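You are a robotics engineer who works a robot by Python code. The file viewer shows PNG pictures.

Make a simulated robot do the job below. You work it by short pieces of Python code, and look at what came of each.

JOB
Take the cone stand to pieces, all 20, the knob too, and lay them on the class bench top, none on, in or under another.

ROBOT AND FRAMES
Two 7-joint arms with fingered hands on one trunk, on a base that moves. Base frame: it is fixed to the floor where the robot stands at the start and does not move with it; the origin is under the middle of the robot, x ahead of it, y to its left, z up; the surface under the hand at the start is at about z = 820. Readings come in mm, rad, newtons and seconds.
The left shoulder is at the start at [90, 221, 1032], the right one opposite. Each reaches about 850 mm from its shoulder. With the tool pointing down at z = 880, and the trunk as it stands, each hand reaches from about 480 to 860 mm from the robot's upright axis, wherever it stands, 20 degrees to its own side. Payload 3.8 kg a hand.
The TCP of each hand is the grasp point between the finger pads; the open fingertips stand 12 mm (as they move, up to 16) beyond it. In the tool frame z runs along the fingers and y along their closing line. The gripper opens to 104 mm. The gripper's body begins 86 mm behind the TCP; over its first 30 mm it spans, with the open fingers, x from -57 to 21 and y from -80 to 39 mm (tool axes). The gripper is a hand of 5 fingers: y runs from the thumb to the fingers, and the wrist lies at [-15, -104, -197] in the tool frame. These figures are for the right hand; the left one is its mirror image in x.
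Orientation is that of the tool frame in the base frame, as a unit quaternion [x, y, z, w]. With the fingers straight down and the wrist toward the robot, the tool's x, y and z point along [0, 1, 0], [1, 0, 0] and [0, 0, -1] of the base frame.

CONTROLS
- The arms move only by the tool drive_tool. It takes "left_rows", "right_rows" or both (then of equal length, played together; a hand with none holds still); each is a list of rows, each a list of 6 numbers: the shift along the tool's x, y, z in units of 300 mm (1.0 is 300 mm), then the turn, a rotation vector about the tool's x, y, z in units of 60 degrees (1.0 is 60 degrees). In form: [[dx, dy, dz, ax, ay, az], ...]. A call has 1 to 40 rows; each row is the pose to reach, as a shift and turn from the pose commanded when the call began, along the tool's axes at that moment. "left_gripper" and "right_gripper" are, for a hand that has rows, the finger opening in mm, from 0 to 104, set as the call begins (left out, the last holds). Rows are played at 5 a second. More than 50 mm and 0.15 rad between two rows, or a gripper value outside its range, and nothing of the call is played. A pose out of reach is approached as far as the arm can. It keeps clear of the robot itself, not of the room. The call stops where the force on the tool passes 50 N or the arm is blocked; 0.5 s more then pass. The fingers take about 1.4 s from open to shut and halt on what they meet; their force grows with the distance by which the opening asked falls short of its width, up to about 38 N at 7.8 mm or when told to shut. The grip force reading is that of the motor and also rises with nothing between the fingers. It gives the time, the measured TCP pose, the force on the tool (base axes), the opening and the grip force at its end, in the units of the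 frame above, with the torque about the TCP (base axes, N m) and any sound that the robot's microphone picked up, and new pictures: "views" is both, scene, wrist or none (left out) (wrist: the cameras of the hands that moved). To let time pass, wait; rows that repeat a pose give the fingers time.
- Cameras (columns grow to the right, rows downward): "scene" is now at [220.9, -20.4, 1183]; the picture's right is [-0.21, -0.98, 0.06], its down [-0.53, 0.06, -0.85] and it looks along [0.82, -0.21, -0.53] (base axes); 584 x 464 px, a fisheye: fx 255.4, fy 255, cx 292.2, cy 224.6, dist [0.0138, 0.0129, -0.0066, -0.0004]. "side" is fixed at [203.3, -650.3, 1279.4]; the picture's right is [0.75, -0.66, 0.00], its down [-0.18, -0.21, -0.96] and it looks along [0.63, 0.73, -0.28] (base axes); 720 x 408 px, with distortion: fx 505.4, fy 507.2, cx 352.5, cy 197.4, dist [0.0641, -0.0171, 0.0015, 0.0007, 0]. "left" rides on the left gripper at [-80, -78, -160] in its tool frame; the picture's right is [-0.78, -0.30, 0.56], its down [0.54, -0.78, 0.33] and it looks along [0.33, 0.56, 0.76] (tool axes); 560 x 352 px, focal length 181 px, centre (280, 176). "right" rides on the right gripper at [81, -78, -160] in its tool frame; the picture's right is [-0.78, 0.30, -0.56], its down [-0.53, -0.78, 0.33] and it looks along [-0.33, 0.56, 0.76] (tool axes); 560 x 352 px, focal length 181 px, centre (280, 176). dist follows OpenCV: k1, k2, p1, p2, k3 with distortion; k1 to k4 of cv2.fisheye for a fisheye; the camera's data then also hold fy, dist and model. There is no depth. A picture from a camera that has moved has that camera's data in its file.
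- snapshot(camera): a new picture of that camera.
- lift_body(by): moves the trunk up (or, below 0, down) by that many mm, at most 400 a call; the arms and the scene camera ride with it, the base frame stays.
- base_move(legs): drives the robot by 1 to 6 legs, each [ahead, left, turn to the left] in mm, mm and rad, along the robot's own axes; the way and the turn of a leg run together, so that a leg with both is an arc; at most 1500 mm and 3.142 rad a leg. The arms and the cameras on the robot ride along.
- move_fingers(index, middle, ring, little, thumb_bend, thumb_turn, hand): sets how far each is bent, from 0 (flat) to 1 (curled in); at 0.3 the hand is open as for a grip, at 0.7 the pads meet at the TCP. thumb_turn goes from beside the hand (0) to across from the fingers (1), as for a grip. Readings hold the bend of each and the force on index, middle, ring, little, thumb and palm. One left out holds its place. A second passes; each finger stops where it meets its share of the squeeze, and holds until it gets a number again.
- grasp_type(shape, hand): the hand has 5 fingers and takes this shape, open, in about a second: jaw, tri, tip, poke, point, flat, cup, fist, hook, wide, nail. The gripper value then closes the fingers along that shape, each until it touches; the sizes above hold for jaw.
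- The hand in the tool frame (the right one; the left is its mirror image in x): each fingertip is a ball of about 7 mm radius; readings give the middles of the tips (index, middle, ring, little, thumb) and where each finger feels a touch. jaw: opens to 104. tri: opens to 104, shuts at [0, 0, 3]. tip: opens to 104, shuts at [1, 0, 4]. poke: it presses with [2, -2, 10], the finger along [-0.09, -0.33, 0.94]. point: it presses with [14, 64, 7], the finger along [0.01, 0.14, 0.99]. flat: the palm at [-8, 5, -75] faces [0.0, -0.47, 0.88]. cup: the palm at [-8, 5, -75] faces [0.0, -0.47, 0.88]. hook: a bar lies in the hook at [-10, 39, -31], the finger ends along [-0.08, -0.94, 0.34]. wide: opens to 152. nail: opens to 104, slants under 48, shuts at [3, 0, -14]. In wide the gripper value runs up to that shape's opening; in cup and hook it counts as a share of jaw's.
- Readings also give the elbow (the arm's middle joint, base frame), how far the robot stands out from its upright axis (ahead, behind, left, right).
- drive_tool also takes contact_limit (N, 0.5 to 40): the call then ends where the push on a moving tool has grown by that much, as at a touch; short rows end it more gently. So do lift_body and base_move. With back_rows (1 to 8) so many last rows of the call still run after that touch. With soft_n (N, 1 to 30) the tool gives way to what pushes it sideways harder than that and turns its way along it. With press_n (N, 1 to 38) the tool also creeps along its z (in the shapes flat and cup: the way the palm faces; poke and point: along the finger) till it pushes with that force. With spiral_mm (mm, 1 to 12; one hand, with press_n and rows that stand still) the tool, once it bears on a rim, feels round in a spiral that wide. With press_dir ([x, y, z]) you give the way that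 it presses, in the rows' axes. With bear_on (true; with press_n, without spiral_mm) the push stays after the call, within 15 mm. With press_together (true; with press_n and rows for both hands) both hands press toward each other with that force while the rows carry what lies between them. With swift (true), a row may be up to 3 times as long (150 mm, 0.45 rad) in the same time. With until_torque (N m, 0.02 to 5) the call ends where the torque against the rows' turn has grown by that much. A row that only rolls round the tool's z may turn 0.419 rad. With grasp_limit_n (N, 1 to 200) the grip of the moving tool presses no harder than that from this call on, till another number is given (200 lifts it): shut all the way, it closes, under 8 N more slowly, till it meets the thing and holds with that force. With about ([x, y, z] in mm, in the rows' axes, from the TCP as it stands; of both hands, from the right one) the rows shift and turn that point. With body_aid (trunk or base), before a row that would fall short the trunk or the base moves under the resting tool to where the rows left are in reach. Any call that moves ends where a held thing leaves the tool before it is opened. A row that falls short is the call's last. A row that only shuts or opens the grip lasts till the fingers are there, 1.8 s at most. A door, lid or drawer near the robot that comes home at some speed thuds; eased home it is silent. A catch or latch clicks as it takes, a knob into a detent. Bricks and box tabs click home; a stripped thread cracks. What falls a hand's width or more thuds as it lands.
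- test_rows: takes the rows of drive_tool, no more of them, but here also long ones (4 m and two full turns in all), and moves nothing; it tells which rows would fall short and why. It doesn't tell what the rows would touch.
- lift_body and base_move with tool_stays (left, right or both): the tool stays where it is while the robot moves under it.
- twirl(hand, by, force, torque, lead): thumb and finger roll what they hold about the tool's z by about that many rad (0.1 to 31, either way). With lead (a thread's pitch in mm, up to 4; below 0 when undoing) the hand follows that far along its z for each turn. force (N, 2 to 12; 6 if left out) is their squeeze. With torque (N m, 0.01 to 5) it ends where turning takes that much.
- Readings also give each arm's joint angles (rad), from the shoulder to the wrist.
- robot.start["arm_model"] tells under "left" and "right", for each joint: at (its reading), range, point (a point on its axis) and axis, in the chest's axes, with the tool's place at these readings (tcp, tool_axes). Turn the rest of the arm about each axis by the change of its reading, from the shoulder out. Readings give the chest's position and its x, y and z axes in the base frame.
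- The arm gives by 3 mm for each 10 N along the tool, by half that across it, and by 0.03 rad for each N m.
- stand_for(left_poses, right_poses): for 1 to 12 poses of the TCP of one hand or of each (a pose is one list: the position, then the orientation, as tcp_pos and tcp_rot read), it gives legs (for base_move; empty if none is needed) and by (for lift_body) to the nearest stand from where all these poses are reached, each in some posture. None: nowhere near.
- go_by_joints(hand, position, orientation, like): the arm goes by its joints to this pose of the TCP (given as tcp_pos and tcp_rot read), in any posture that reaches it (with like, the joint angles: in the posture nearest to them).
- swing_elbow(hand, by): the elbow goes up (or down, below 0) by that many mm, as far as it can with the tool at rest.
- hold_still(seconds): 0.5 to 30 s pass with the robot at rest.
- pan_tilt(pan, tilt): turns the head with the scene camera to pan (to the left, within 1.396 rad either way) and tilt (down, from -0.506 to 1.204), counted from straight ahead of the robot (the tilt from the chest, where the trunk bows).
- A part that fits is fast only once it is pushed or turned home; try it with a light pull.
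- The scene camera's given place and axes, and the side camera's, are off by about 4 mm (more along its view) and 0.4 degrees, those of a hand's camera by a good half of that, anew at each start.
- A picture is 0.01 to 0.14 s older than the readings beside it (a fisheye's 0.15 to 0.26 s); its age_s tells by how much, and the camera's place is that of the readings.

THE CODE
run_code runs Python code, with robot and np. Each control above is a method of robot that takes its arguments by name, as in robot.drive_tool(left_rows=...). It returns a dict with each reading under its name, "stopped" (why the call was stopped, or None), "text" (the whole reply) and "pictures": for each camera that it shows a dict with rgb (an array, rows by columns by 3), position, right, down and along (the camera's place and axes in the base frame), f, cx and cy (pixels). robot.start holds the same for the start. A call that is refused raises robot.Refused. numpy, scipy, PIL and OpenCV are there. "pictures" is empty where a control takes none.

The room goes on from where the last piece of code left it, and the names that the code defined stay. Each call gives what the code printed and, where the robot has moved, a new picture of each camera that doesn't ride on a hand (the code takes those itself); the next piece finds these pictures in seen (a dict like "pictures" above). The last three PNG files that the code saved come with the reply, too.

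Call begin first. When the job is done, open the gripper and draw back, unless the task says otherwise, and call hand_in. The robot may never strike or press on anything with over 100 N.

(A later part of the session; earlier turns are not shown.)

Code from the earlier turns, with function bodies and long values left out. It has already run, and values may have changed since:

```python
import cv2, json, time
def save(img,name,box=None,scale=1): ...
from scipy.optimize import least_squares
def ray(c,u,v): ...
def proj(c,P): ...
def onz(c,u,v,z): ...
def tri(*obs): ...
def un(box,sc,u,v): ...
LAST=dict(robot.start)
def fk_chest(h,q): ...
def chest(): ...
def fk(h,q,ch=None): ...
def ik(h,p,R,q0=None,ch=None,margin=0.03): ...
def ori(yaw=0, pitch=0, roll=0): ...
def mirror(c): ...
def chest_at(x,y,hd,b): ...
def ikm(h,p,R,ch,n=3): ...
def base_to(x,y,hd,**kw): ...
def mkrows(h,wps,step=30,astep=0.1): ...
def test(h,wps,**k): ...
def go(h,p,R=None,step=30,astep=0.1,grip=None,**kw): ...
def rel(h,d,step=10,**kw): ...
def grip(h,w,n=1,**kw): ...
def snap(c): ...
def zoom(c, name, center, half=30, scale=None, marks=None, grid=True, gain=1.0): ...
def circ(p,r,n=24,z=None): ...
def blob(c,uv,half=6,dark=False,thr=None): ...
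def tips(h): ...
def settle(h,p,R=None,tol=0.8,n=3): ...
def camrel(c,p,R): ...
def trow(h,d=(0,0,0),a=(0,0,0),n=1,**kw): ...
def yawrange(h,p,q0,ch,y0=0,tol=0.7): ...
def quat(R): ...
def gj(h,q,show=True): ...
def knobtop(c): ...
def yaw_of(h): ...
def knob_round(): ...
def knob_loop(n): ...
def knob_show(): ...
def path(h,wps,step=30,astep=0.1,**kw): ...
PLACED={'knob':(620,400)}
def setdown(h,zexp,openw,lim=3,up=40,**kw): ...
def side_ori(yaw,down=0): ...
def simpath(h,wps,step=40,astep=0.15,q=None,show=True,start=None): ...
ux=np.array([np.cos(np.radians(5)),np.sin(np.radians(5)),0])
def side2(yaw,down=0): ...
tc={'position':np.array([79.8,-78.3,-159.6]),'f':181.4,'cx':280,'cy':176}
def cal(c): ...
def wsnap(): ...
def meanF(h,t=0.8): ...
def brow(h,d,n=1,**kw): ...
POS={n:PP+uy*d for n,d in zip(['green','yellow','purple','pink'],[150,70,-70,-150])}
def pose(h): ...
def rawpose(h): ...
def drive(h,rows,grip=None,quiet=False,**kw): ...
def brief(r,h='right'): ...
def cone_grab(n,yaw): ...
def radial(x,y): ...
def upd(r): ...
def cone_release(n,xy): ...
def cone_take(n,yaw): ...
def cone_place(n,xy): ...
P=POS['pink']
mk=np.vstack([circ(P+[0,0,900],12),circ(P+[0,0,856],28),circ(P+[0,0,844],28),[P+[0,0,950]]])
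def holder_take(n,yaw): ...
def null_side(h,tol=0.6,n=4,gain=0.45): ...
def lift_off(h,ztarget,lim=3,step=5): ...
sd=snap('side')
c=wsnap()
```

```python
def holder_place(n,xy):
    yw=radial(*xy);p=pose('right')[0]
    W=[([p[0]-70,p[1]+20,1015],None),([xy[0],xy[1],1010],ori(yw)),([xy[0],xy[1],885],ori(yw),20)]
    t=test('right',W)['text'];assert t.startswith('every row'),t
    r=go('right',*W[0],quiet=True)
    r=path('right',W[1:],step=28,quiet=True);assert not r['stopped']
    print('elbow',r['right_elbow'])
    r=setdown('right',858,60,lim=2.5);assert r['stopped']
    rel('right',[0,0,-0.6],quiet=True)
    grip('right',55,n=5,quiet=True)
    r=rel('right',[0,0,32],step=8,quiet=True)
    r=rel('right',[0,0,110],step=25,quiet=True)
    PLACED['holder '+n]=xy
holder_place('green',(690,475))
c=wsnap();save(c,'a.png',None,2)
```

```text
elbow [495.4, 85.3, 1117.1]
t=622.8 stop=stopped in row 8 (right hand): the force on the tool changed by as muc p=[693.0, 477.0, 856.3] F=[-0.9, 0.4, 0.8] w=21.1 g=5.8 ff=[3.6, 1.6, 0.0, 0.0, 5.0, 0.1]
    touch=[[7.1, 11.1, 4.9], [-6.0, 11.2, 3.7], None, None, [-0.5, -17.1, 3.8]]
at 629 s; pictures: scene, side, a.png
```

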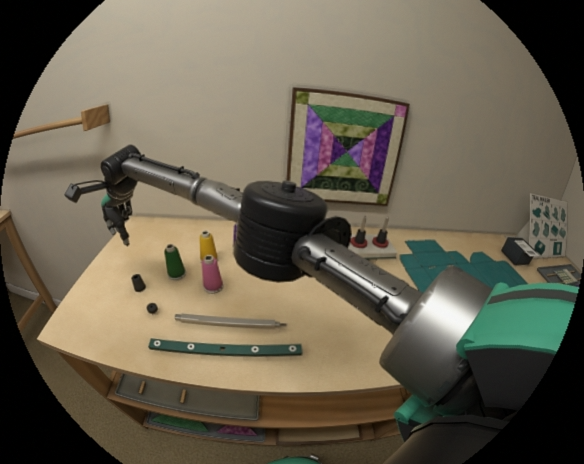

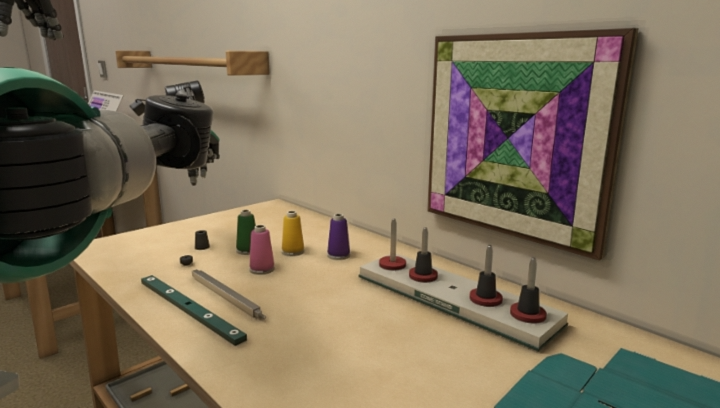

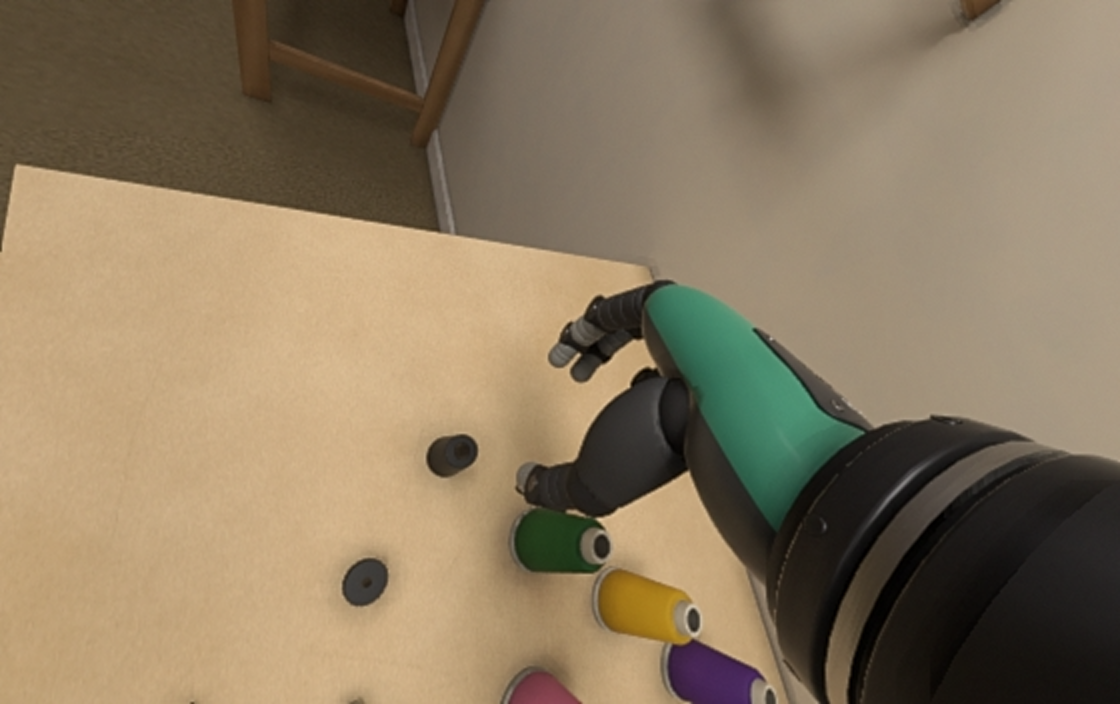

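```python
def holder_take(n,yaw):
    P=POS[n]+ux*1.3
    p=pose('right')[0]
    r=path('right',[([p[0],p[1],max(p[2],1000)],None),(P+[0,0,1000],ori(yaw))],step=35,grip=55,quiet=True);assert not r['stopped']
    r=go('right',P+[0,0,940],ori(yaw),step=12,grip=55,quiet=True)
    r=go('right',P+[0,0,891],ori(yaw),step=6,contact_limit=3,quiet=True);assert not r['stopped']
    r=grip('right',0,n=4,grasp_limit_n=7)
    assert 17<r['right_width']<32
    null_side('right')
    ok=lift_off('right',1015)
    sd=snap('side');zoom(sd,'b.png',P+[0,0,925],55,gain=1.3)
    assert ok and 17<LAST['right_width']<32
holder_take('yellow',8)
holder_place('yellow',(603,508))
```

```text
t=639.2 stop= p=[929.7, -34.3, 891.4] F=[0.01, -0.15, 0.17] w=22.9 g=4.8 ff=[1.9, 2.7, 0.0, 0.0, 4.2, 0.1]
    touch=[[6.1, 11.6, 3.9], [-5.9, 11.7, 4.1], None, None, [1.9, -15.6, 4.4]]
  null [-0.15 -0.21  0.63] [929.8 -34.2 891.3]
b.png origin (370, 183) scale 8
elbow [491.1, 89.6, 1107.8]
t=656.3 stop=stopped in row 10 (right hand): the force on the tool changed by as mu p=[602.9, 510.0, 854.3] F=[0.7, -0.5, 1.3] w=22.9 g=6.9 ff=[3.3, 4.7, 0.0, 0.0, 6.3, 0.0]
    touch=[[6.2, 13.0, 5.6], [-6.1, 11.9, 5.4], None, None, [0.4, -15.8, 2.7]]
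at 662 s; pictures: scene, side, b.png
```

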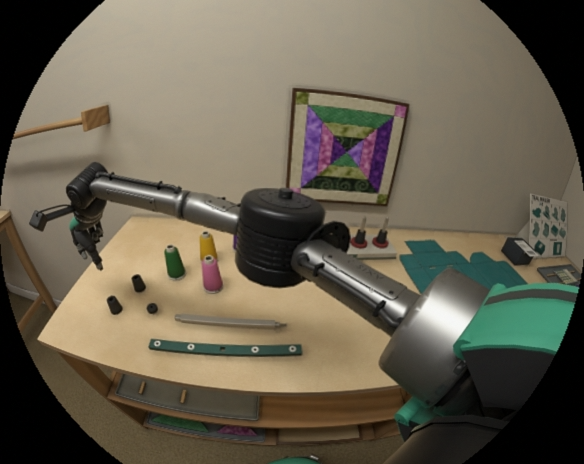

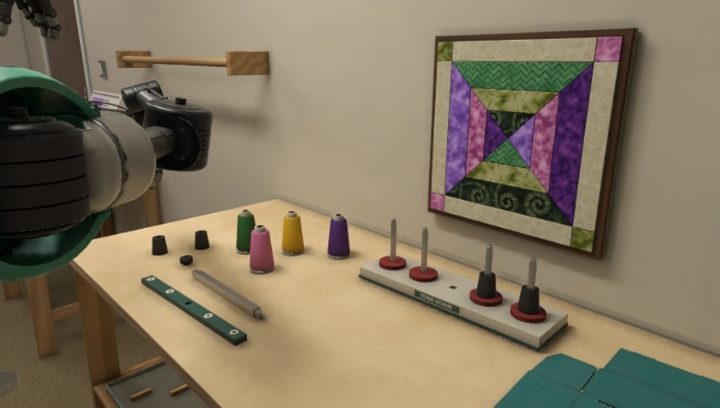

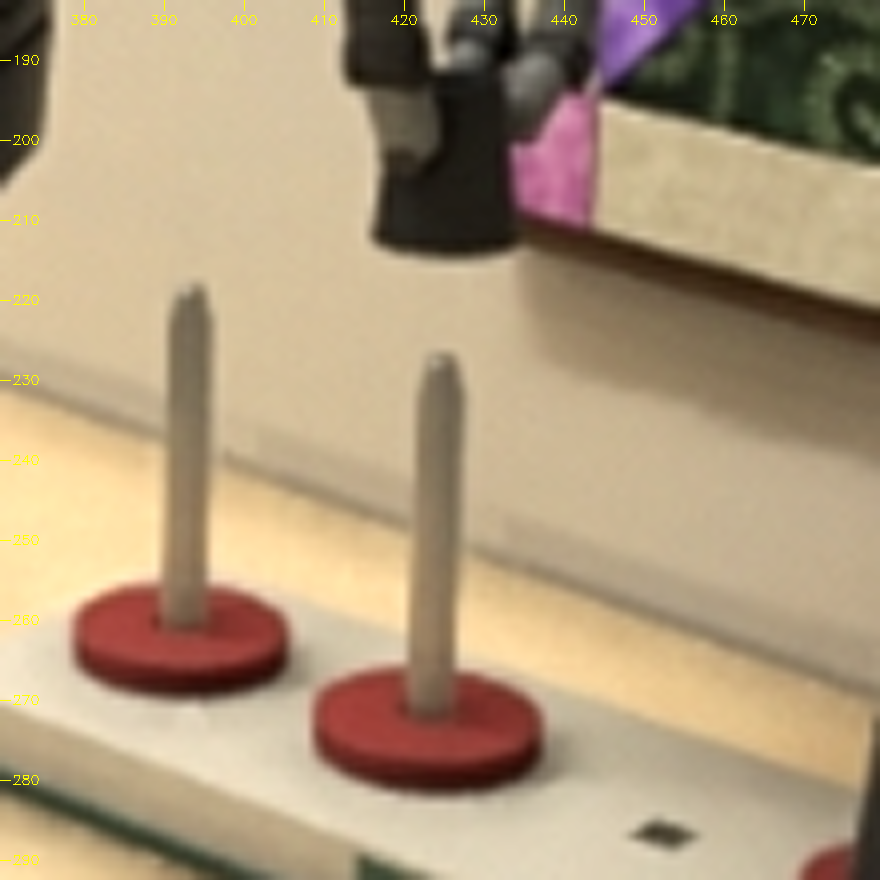

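```python
holder_take('purple',0)
holder_place('purple',(530,450))
holder_take('pink',-8)
holder_place('pink',(805,160))
```

```text
t=673.0 stop= p=[942.5, -172.9, 890.4] F=[0.07, 0.02, 0.35] w=21.6 g=5.1 ff=[4.0, 2.3, 0.1, 0.1, 5.9, 0.1]
    touch=[[7.1, 11.3, 3.9], [-5.8, 10.8, 4.9], None, None, [-0.2, -16.9, 3.9]]
  null [ 0.15 -0.03  0.16] [ 942.4 -173.   890.4]
b.png origin (434, 203) scale 8
elbow [536.2, 21.5, 1104.5]
t=691.0 stop=stopped in row 10 (right hand): the force on the tool changed by as mu p=[532.8, 451.2, 853.9] F=[1.0, -0.2, 1.7] w=19.7 g=6.8 ff=[4.5, 3.3, 0.0, 0.0, 7.5, 0.0]
    touch=[[6.8, 11.7, 6.0], [-6.6, 11.3, 4.3], None, None, [-0.2, -16.4, 4.5]]
t=708.5 stop= p=[950.1, -253.3, 892.3] F=[-0.01, 0.07, 0.37] w=19.4 g=6.0 ff=[4.3, 2.1, 0.0, 0.0, 6.8, 0.1]
    touch=[[6.4, 10.5, 5.4], [-6.6, 11.3, 4.5], None, None, [0.3, -16.6, 3.9]]
  null [ 0.1  -0.09  0.56] [ 950.1 -253.1  892.5]
b.png origin (477, 216) scale 8
elbow [554.1, -185.7, 1104.2]
t=724.1 stop=stopped in row 9 (right hand): the force on the tool changed by as muc p=[808.2, 160.7, 854.3] F=[0.0, 0.5, 1.2] w=19.5 g=7.1 ff=[6.9, 2.6, 0.0, 0.0, 8.5, 0.0]
    touch=[[7.9, 10.5, 4.9], [-6.1, 11.5, 4.2], None, None, [0.4, -17.9, 3.6]]
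at 729 s; pictures: scene, side, b.png
```

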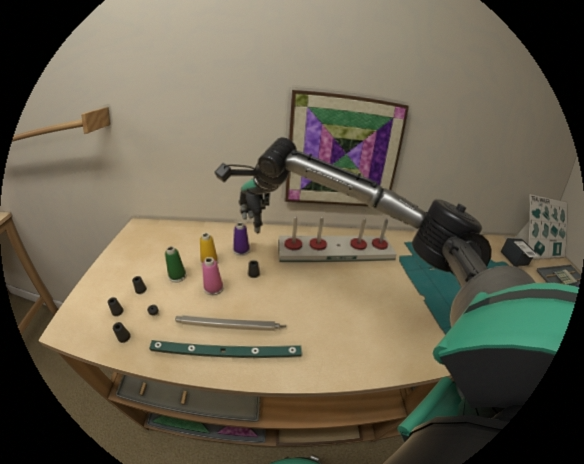

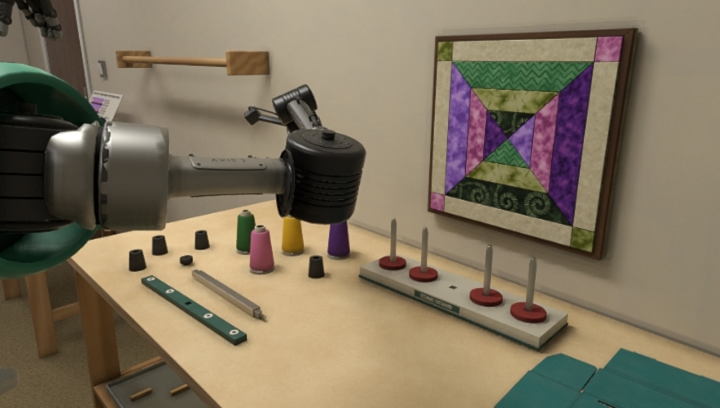

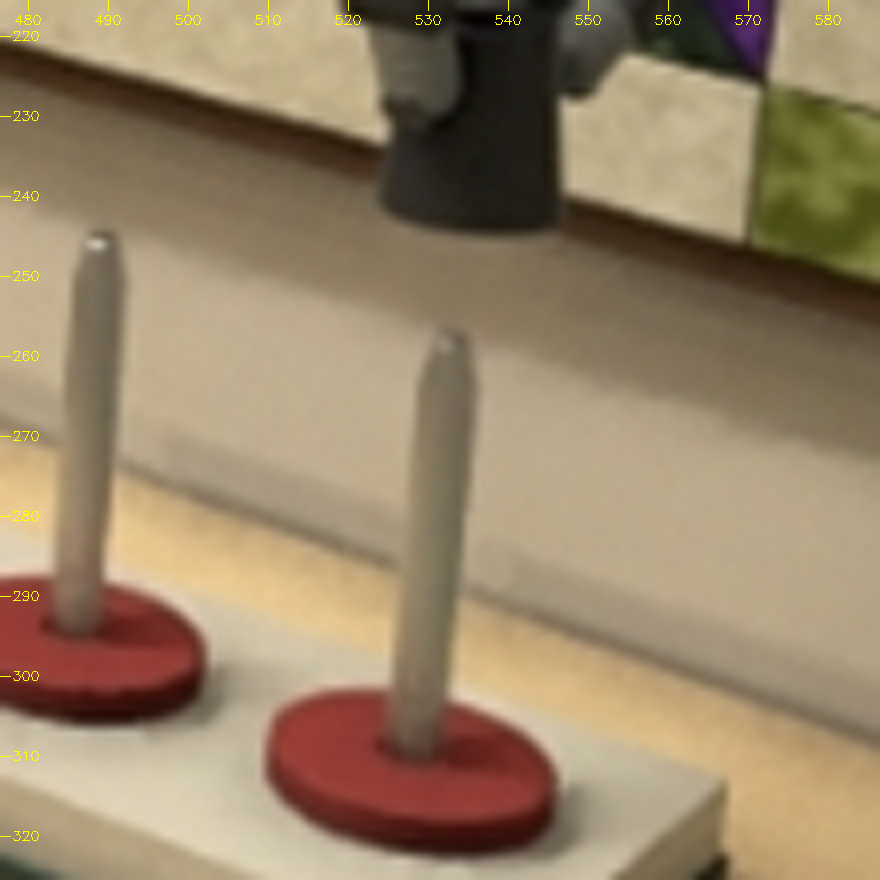

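```python
r=upd(robot.grasp_type(shape='tip',hand='right'))
P=POS['pink'];Rp=ori(-30,0,28)
def tcp_for(pt,R,off=(0.3,-1.0,3.5)): return np.array(pt,float)-R@np.array(off)
W=[([850,-100,1030],ori(-5,0,10)),(tcp_for(P+[0,0,1000],Rp),Rp),(tcp_for(P+[0,0,854],Rp),Rp)]
print(test('right',W)['text']);simpath('right',W)
r=path('right',W[:2],step=30,grip=78)
r=go('right',tcp_for(P+[0,0,915],Rp),Rp,step=10,contact_limit=3)
print(r['right_elbow'],r['right_joint angles'],r['right_fingertips'])
c=wsnap();sd=snap('side')
mk=np.vstack([circ(P+[0,0,855.5],28),[P+[0,0,951]],tips('right')[[0,4]]])
zoom(c,'a.png',(265,210),60,marks=mk,gain=1.3);zoom(sd,'b.png',P+[0,0,930],80,gain=1.3)
```

```text
every row is in reach
right fingertips at the last pose, as now bent (base frame): [[998.0, -284.0, 856.0], [930.0, -280.0, 895.0], [918.0, -294.0, 895.0], [909.0, -304.0, 896.0], [897.0, -225.0, 856.0]]
[ 850. -100. 1030.] err 0.0 q [ 1.4   1.54 -1.13  1.64  1.21 -1.16  0.89] elbow [ 473. -324. 1173.]
[ 947.29 -255.08 1002.95] err 0.0 q [ 1.33  1.53 -1.2   1.1   1.41 -0.8   0.92] elbow [ 476. -322. 1168.]
[ 947.29 -255.08  856.95] err 0.0 q [ 1.09  1.4  -1.35  0.95  1.58 -0.43  0.9 ] elbow [ 493. -300. 1133.]
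t=736.3 stop= p=[947.2, -255.5, 1005.0] F=[-0.3, 0.1, 0.1] w=78.8 g=0.0 ff=[0.0, 0.1, 0.1, 0.1, 0.0, 0.0]
t=740.4 stop= p=[947.0, -254.7, 917.4] F=[-0.3, -0.4, 0.6] w=78.8 g=0.1 ff=[0.1, 0.0, 0.0, 0.0, 0.0, 0.0]
[483.3, -315.7, 1150.2] [1.056, 1.485, -1.148, 1.063, 1.473, -0.59, 0.941] [[0.0, 45.7, 3.7], [-8.5, -3.8, -46.6], [-24.9, -7.4, -55.3], [-36.3, -8.7, -61.2], [0.2, -46.7, 3.5]]
a.png origin (205, 150) scale 7
b.png origin (452, 189) scale 5
at 740 s; pictures: scene, side, a.png, b.png
```

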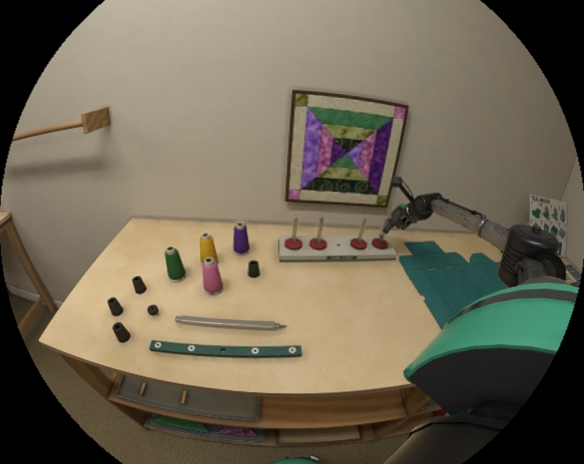

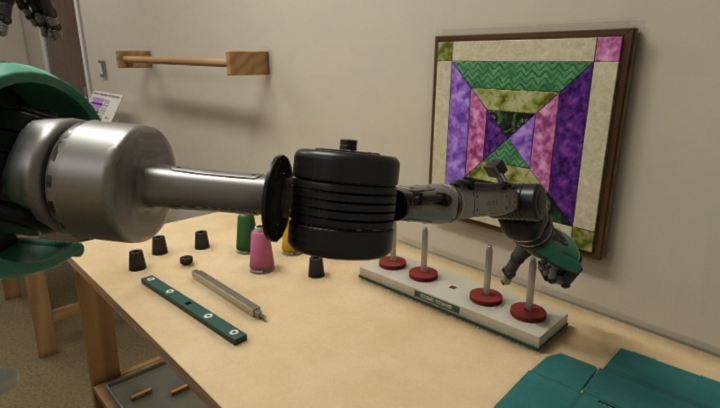

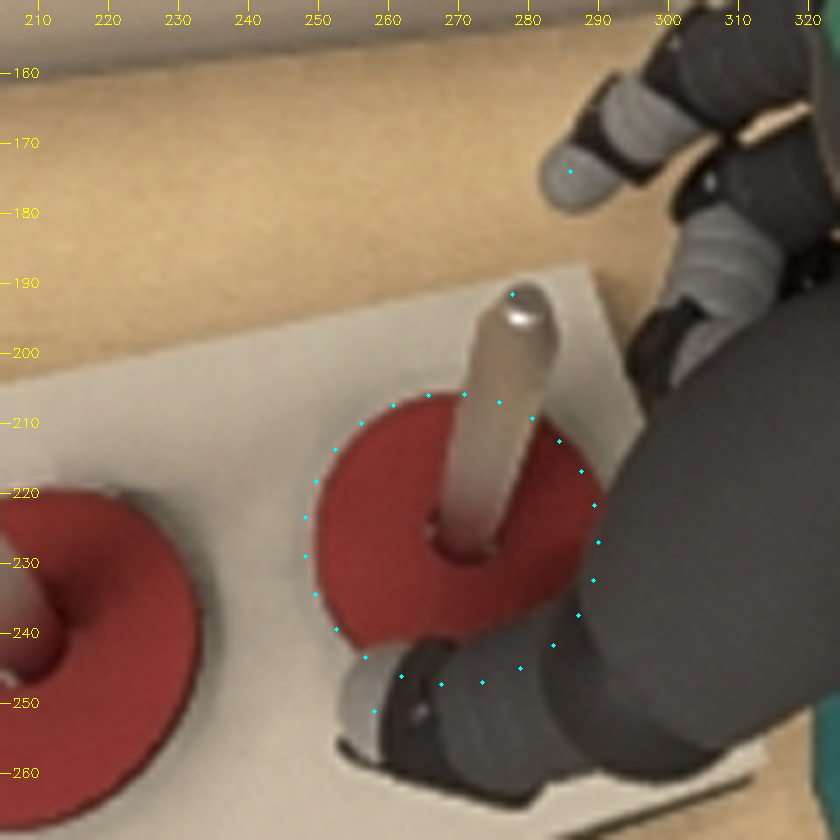

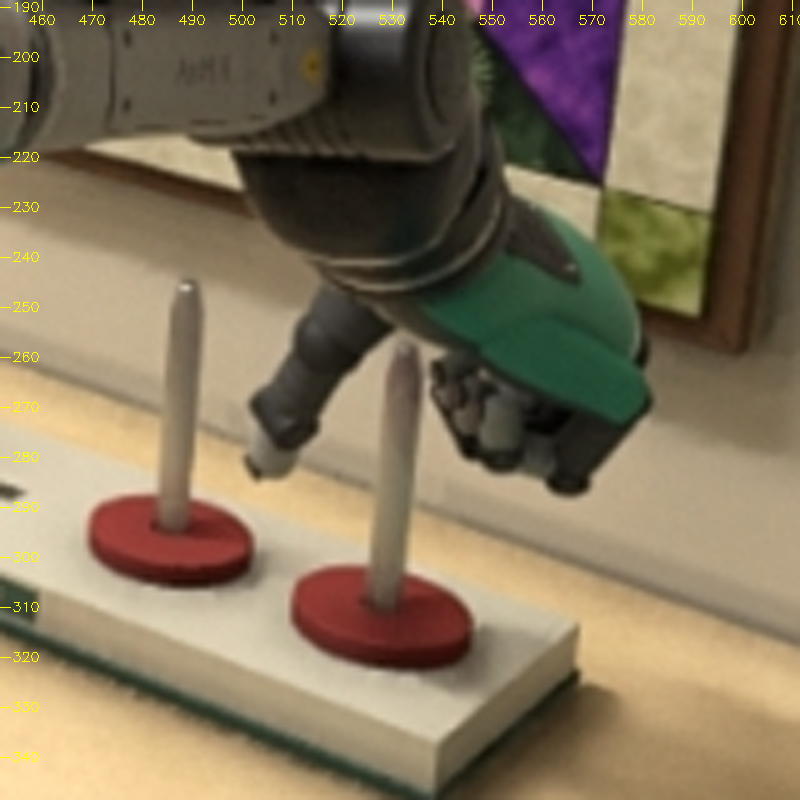

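```python
def redmask(c):
    im=cv2.resize(np.asarray(c['rgb']).astype(np.uint8),None,fx=4,fy=4,interpolation=cv2.INTER_CUBIC).astype(float)
    return ((im[...,0]>1.62*im[...,1])&(im[...,0]>1.6*im[...,2])&(im[...,0]>40)).astype(np.uint8)
def fit_pad(c,P,z=855.5,r0=28):
    m=redmask(c);cs_,_=cv2.findContours(m,cv2.RETR_LIST,cv2.CHAIN_APPROX_NONE)
    pts=np.vstack([x[:,0,:] for x in cs_]).astype(float);pts=(pts+.5)/4-.5
    u0=proj(c,[P[0],P[1],z])[0];pts=pts[np.linalg.norm(pts-u0,axis=1)<45]
    X=np.array([onz(c,u,v,z)[:2] for u,v in pts]);ctr=np.array(P[:2],float);r=r0
    for tol in (5,3,1.5,1.2):
        d=np.linalg.norm(X-ctr,axis=1);Y=X[abs(d-r)<tol]
        s_=least_squares(lambda a:np.r_[np.linalg.norm(Y-a[:2],axis=1)-a[2],3*(a[2]-r0)],np.r_[ctr,r],loss='soft_l1',f_scale=0.5)
        ctr,r=s_.x[:2],s_.x[2]
    return np.r_[ctr,0],r,len(Y)
print(fit_pad(c,POS['pink']),fit_pad(c,POS['purple']),POS)
Pc=fit_pad(c,P)[0]
r=go('right',tcp_for((Pc+P)/2+[0,0,872],Rp),Rp,step=6,contact_limit=3)
c=wsnap();print(fit_pad(c,P))
zoom(c,'a.png',(275,205),60,marks=np.vstack([circ(Pc+[0,0,855.5],28),tips('right')[[0,4]]]),gain=1.3)
sd=snap('side');zoom(sd,'b.png',P+[0,0,900],60,gain=1.3)
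```

```text
(array([ 946.47, -254.92,    0.  ]), np.float64(28.080701904841217), 248) (array([ 939.73, -177.15,    0.  ]), np.float64(28.23023006800228), 503) {'green': array([921.23,  45.93,   0.  ]), 'yellow': array([928.2 , -33.77,   0.  ]), 'purple': array([ 940.4 , -173.23,    0.  ]), 'pink': array([ 947.37, -252.93,    0.  ])}
t=742.5 stop= p=[948.1, -256.9, 875.7] F=[-0.5, -0.3, 0.3] w=78.8 g=0.1 ff=[0.0, 0.0, 0.0, 0.0, 0.0, 0.0]
(array([ 944.89, -253.85,    0.  ]), np.float64(28.30819870849361), 380)
a.png origin (215, 145) scale 7
b.png origin (471, 225) scale 7
at 743 s; pictures: scene, side, a.png, b.png
```

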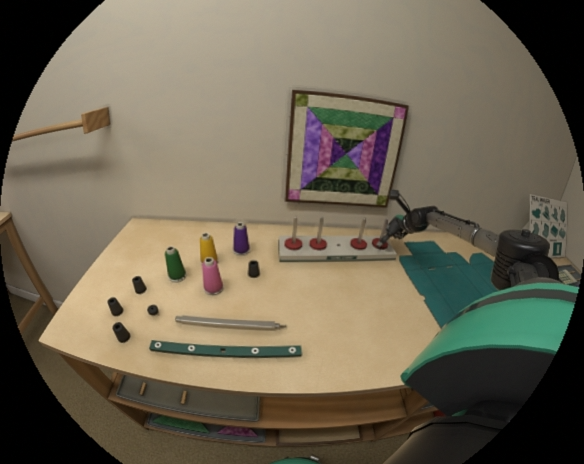

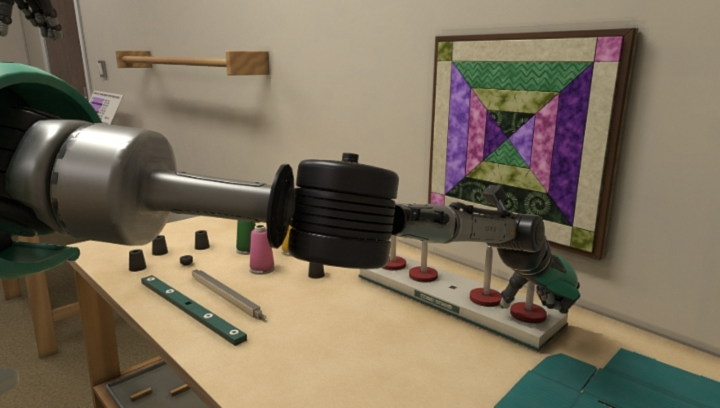

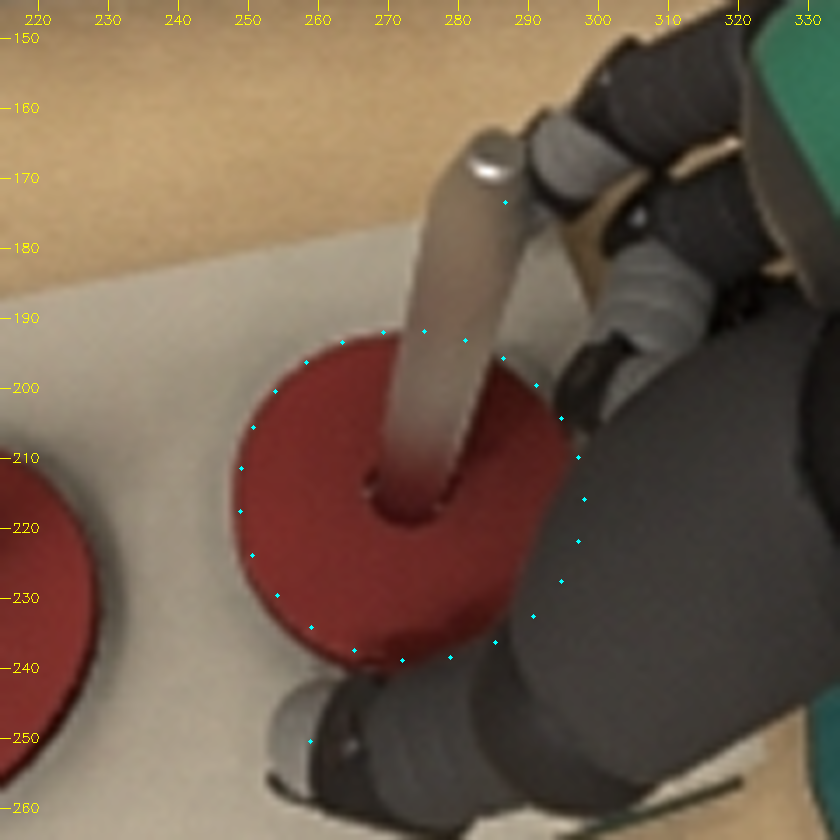

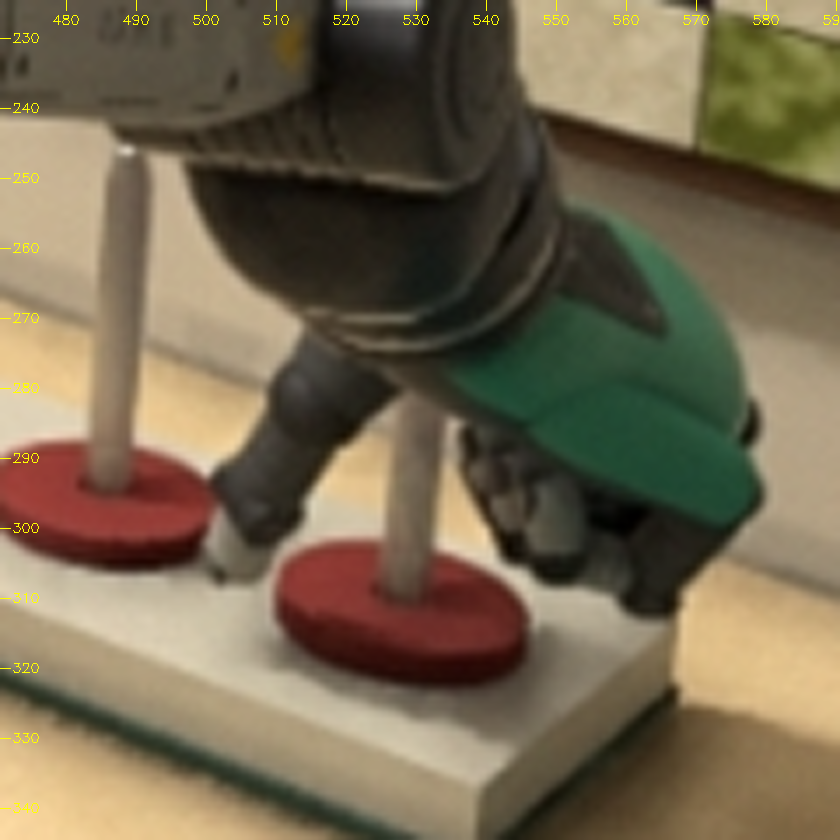

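```python
TC=cal(tc)
def hsnap():
    c=dict(snap('right'));p,R=pose('right')
    c['position']=p+R@TC['position']
    for k in('right','down','along'): c[k]=R@TC[k]
    c['cal']=1;return c
c=hsnap();Pc,rr,nn=fit_pad(c,P);print(Pc,rr,nn,pose('right')[0])
r=go('right',tcp_for(Pc+[0,0,862],Rp),Rp,step=4,contact_limit=2.5,quiet=True)
r=go('right',tcp_for(Pc+[0,0,848],Rp),Rp,step=1.5,contact_limit=2)
print(tips('right')[[0,4]])
c=hsnap();print(fit_pad(c,P))
zoom(c,'a.png',(275,205),60,marks=np.vstack([circ(Pc+[0,0,855.5],28),tips('right')[[0,4]]]),gain=1.3)
sd=snap('side');zoom(sd,'b.png',P+[0,0,870],45,gain=1.3)
```

```text
[ 945.4  -253.24    0.  ] 28.606509599756585 361 [ 947.28 -256.37  875.21]
t=745.4 stop=stopped in row 7 (right hand): the force on the tool changed by as muc p=[945.6, -255.4, 858.7] F=[0.3, -0.5, -0.4] w=74.3 g=0.0 ff=[0.0, 0.0, 0.0, 0.0, 0.7, 0.0]
    touch=[None, None, None, None, [-5.0, -51.6, 10.0]]
[[ 986.08 -276.67  855.43]
 [ 906.02 -230.55  855.71]]
(array([ 945.43, -252.71,    0.  ]), np.float64(28.710299955617376), 405)
a.png origin (215, 145) scale 7
b.png origin (484, 256) scale 10
at 745 s; pictures: scene, side, a.png, b.png
```

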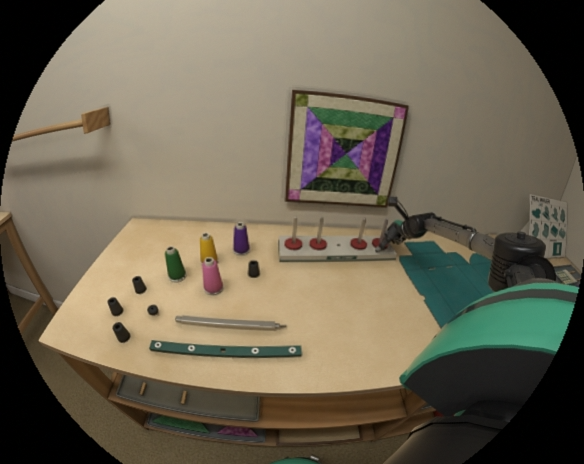

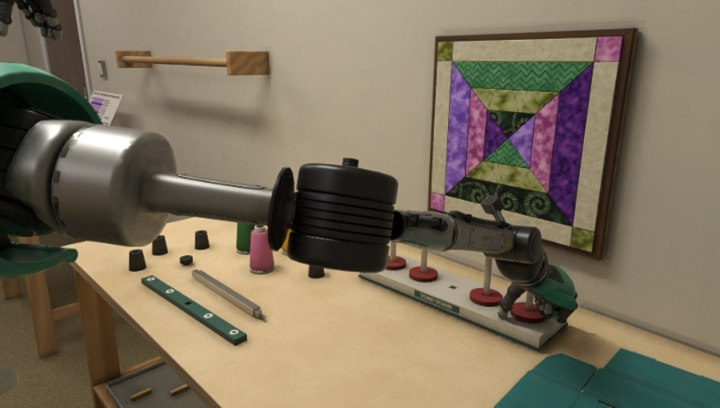

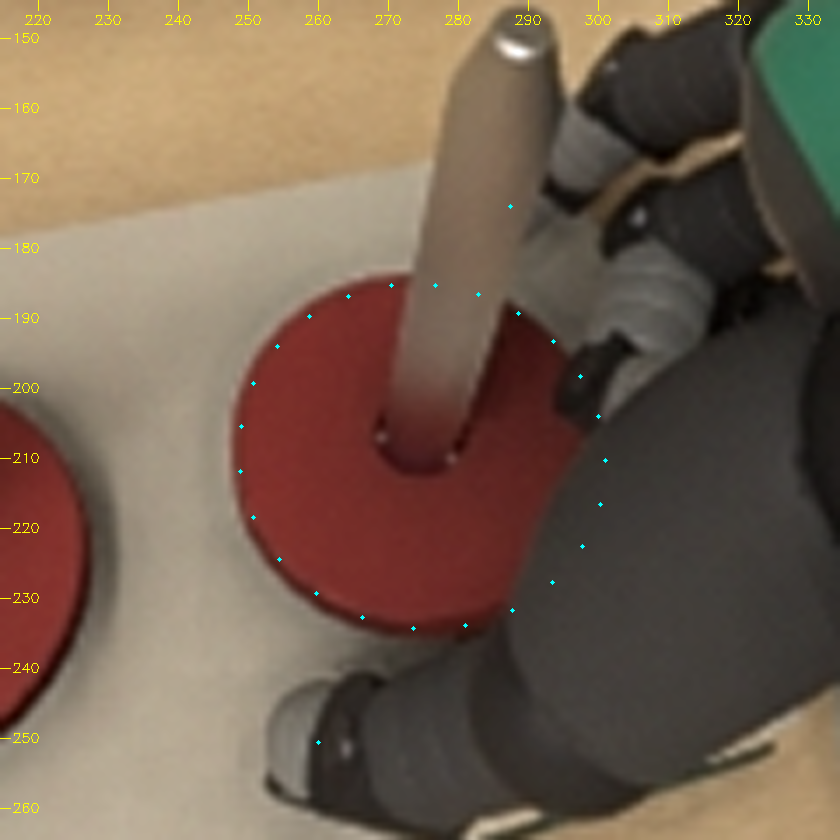

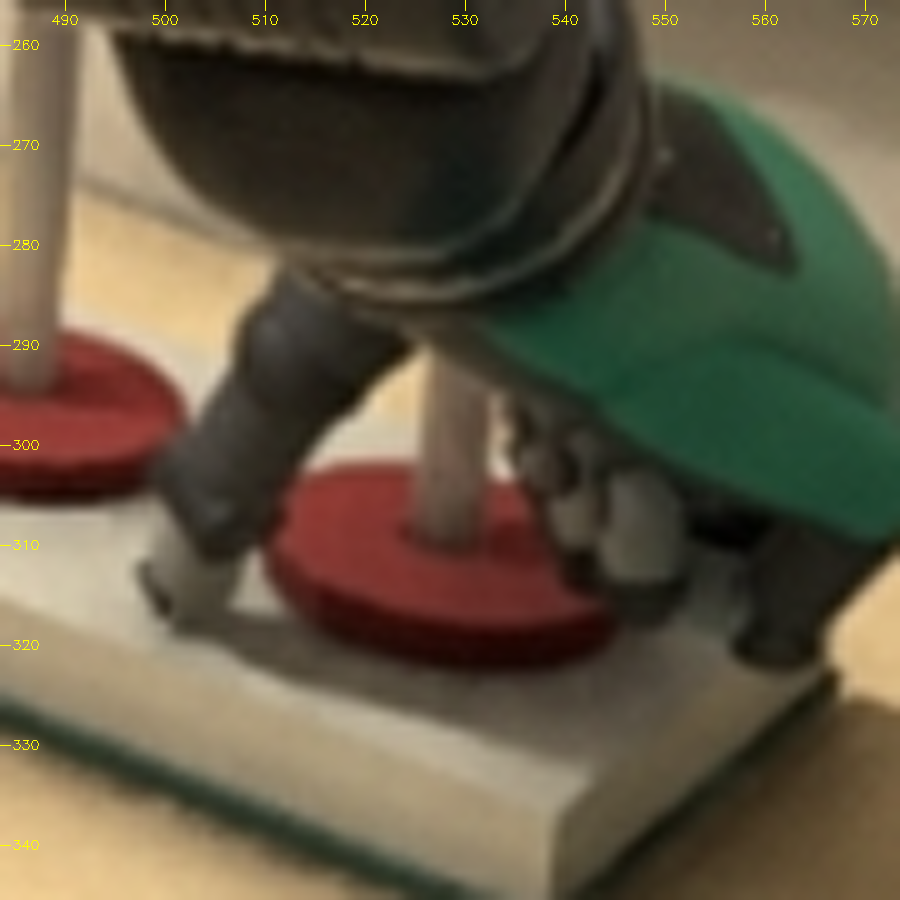

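```python
r=grip('right',0,n=4,grasp_limit_n=5)
print(r['right_fingertips'])
p,R=pose('right');print([None if t is None else (R@np.array(t)+p) for t in r['right_touch']],tips('right')[[0,4]])
sd=snap('side');zoom(sd,'b.png',P+[0,0,870],45,gain=1.3)
c=hsnap();zoom(c,'a.png',(275,205),60,gain=1.3)
```

```text
t=746.9 stop= p=[945.2, -256.0, 860.5] F=[0.2, -0.22, 1.59] w=53.1 g=5.1 ff=[4.8, 0.0, 0.0, 0.0, 4.6, 0.1]
    touch=[[-1.1, 29.2, 4.8], None, None, None, [-1.4, -32.2, 5.9]]
[[-0.3, 32.3, 3.5], [-9.2, -3.2, -50.6], [-25.0, -7.6, -58.6], [-36.5, -8.1, -63.7], [-0.7, -34.9, 3.4]]
[array([ 971.55, -268.84,  853.94]), None, None, None, array([ 918.45, -238.03,  852.84])] [[ 974.29 -270.31  855.46]
 [ 915.83 -237.16  855.37]]
b.png origin (484, 256) scale 10
a.png origin (215, 145) scale 7
at 747 s; pictures: scene, side, b.png, a.png
```

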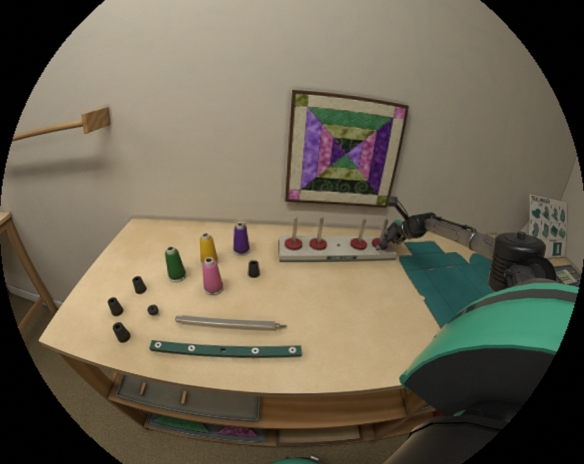

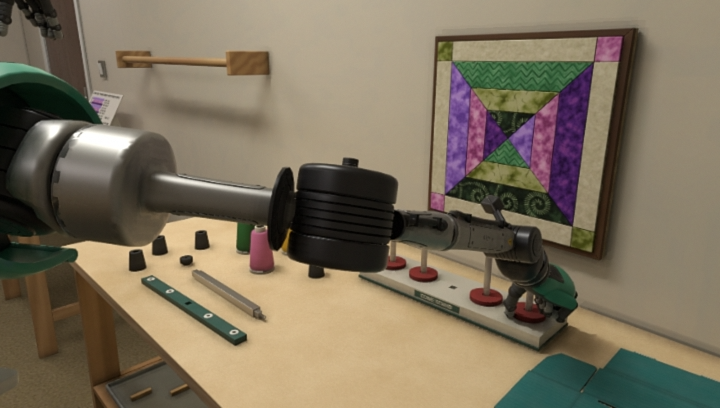

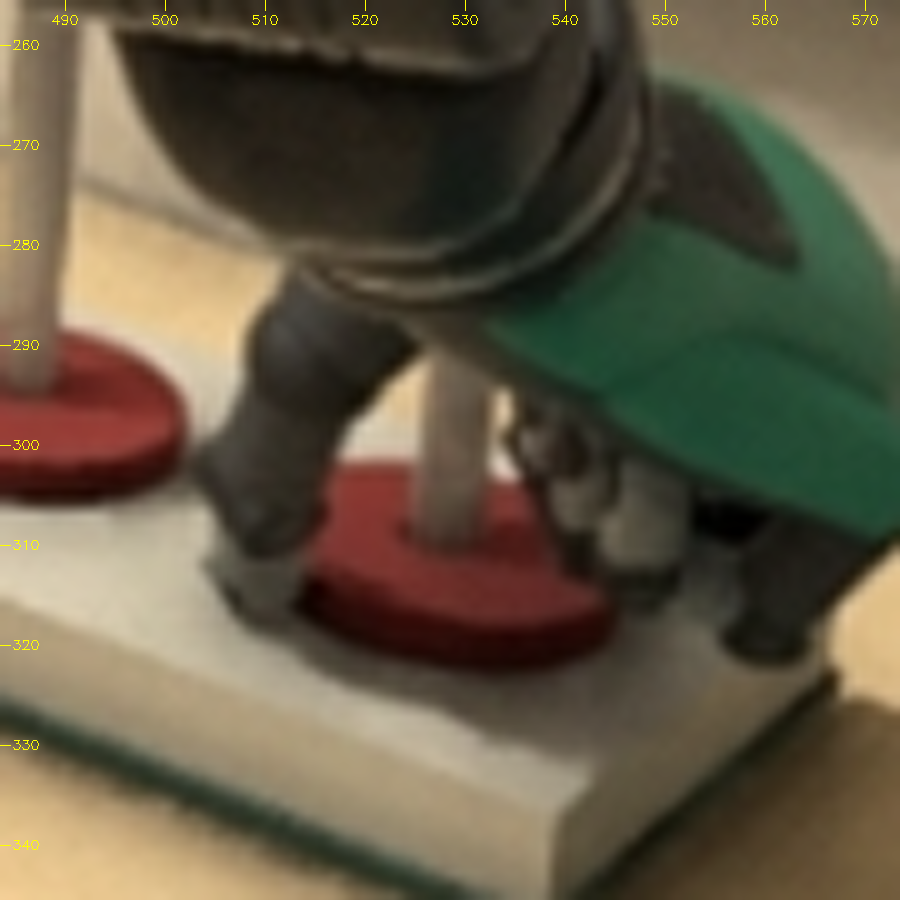

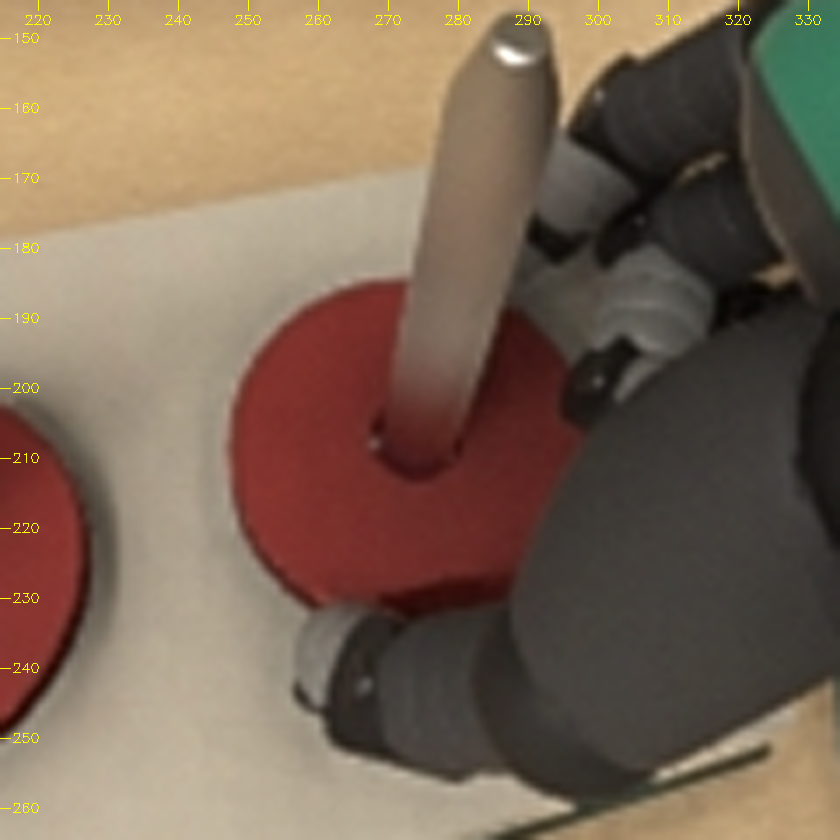

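```python
r=brow('right',[0,0,16],n=8,contact_limit=4)
F,T=meanF('right',0.6);print(F)
sd=snap('side');zoom(sd,'b.png',P+[0,0,870],45,gain=1.3)
c=hsnap();zoom(c,'a.png',(275,205),60,gain=1.3)
```

```text
t=749.1 stop= p=[943.8, -255.5, 875.1] F=[1.3, -0.4, -0.3] w=51.9 g=4.6 ff=[5.2, 0.0, 0.0, 0.0, 3.9, 0.0]
    touch=[[-0.3, 27.8, 4.7], None, None, None, [-0.5, -28.7, 2.7]]
[ 1.18 -0.63 -0.7 ]
b.png origin (484, 256) scale 10
a.png origin (215, 145) scale 7
at 750 s; pictures: scene, side, b.png, a.png
```

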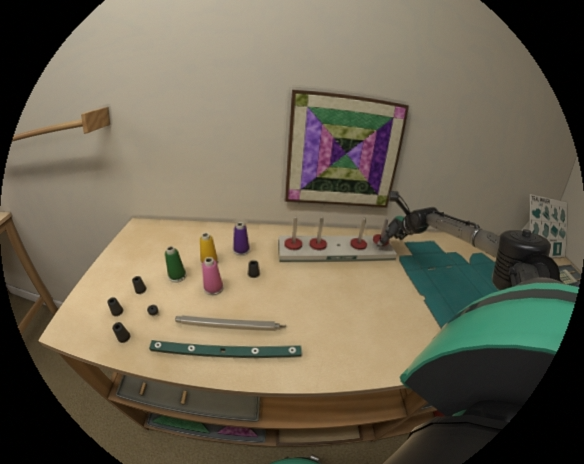

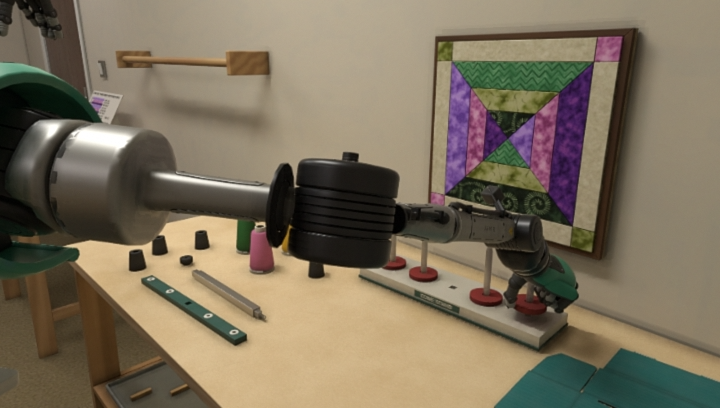

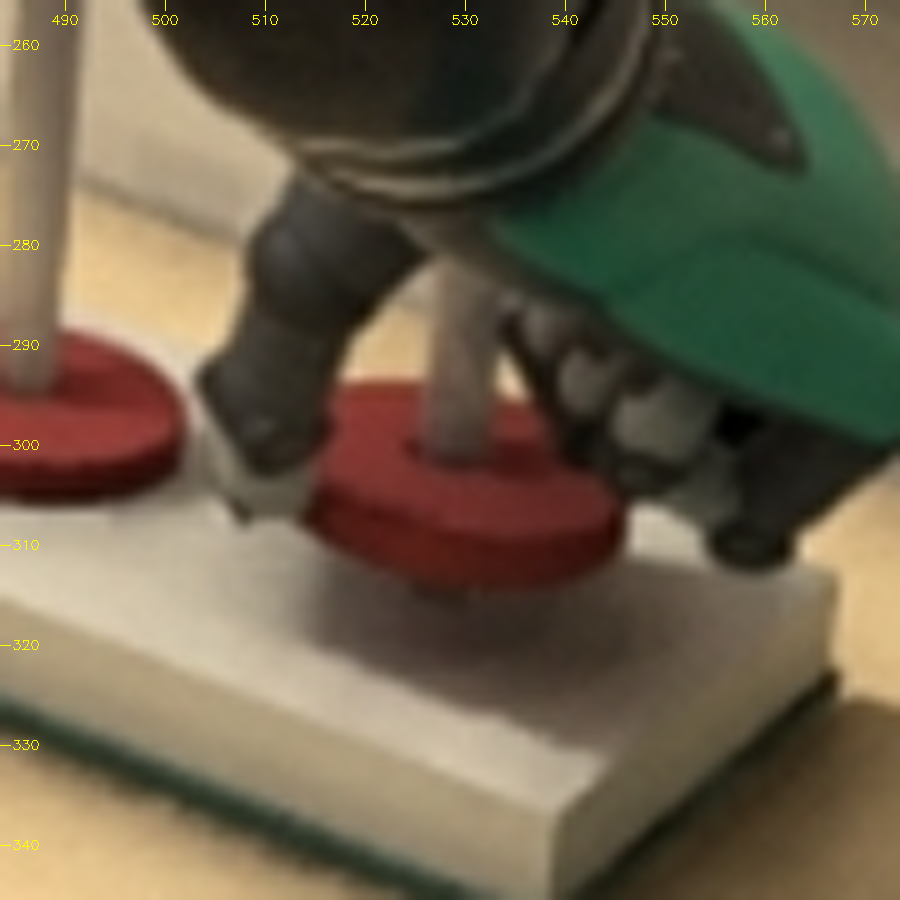

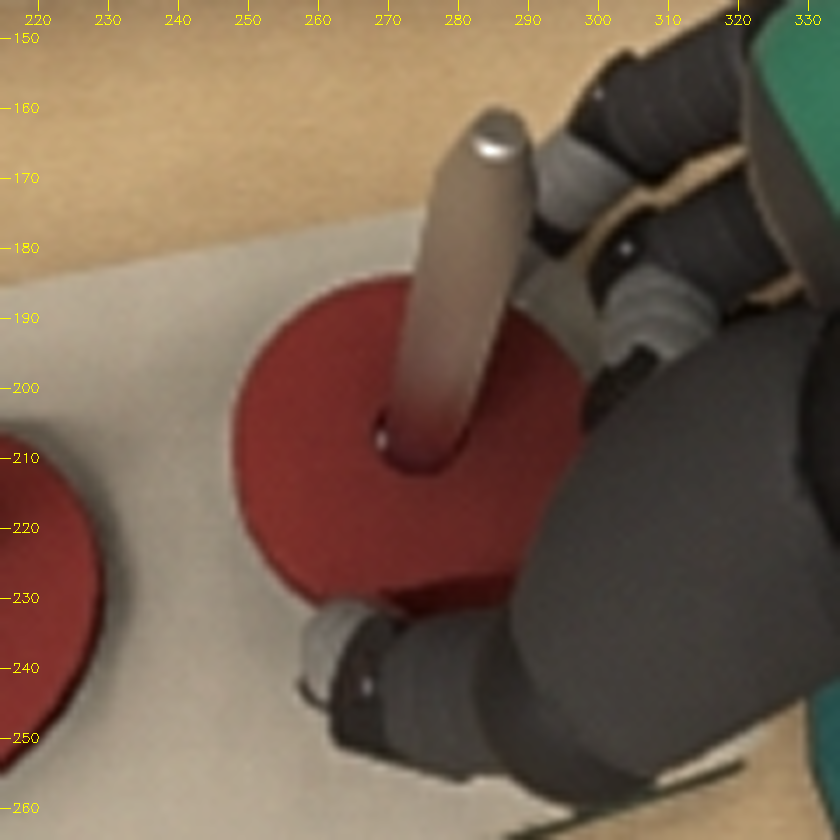

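```python
null_side('right',tol=0.45,gain=0.7)
print(lift_off('right',990,lim=2.5,step=4));brief(LAST)
sd=snap('side');zoom(sd,'b.png',P+[0,0,920],65,gain=1.3)
c=hsnap();zoom(c,'a.png',(275,205),60,gain=1.3)
```

```text
null [-0.01  0.08  0.15] [ 945.4 -257.2  875. ]
True
t=758.5 stop= p=[946.6, -256.9, 989.7] F=[-0.01, 0.08, 0.15] w=51.5 g=4.8 ff=[4.6, 0.0, 0.0, 0.0, 4.5, 0.1]
    touch=[[-0.2, 27.1, 3.6], None, None, None, [-0.3, -28.4, 3.4]]
    fingers rolled: -3.665
    strokes: 4
b.png origin (467, 209) scale 6
a.png origin (215, 145) scale 7
at 759 s; pictures: scene, side, b.png, a.png
```

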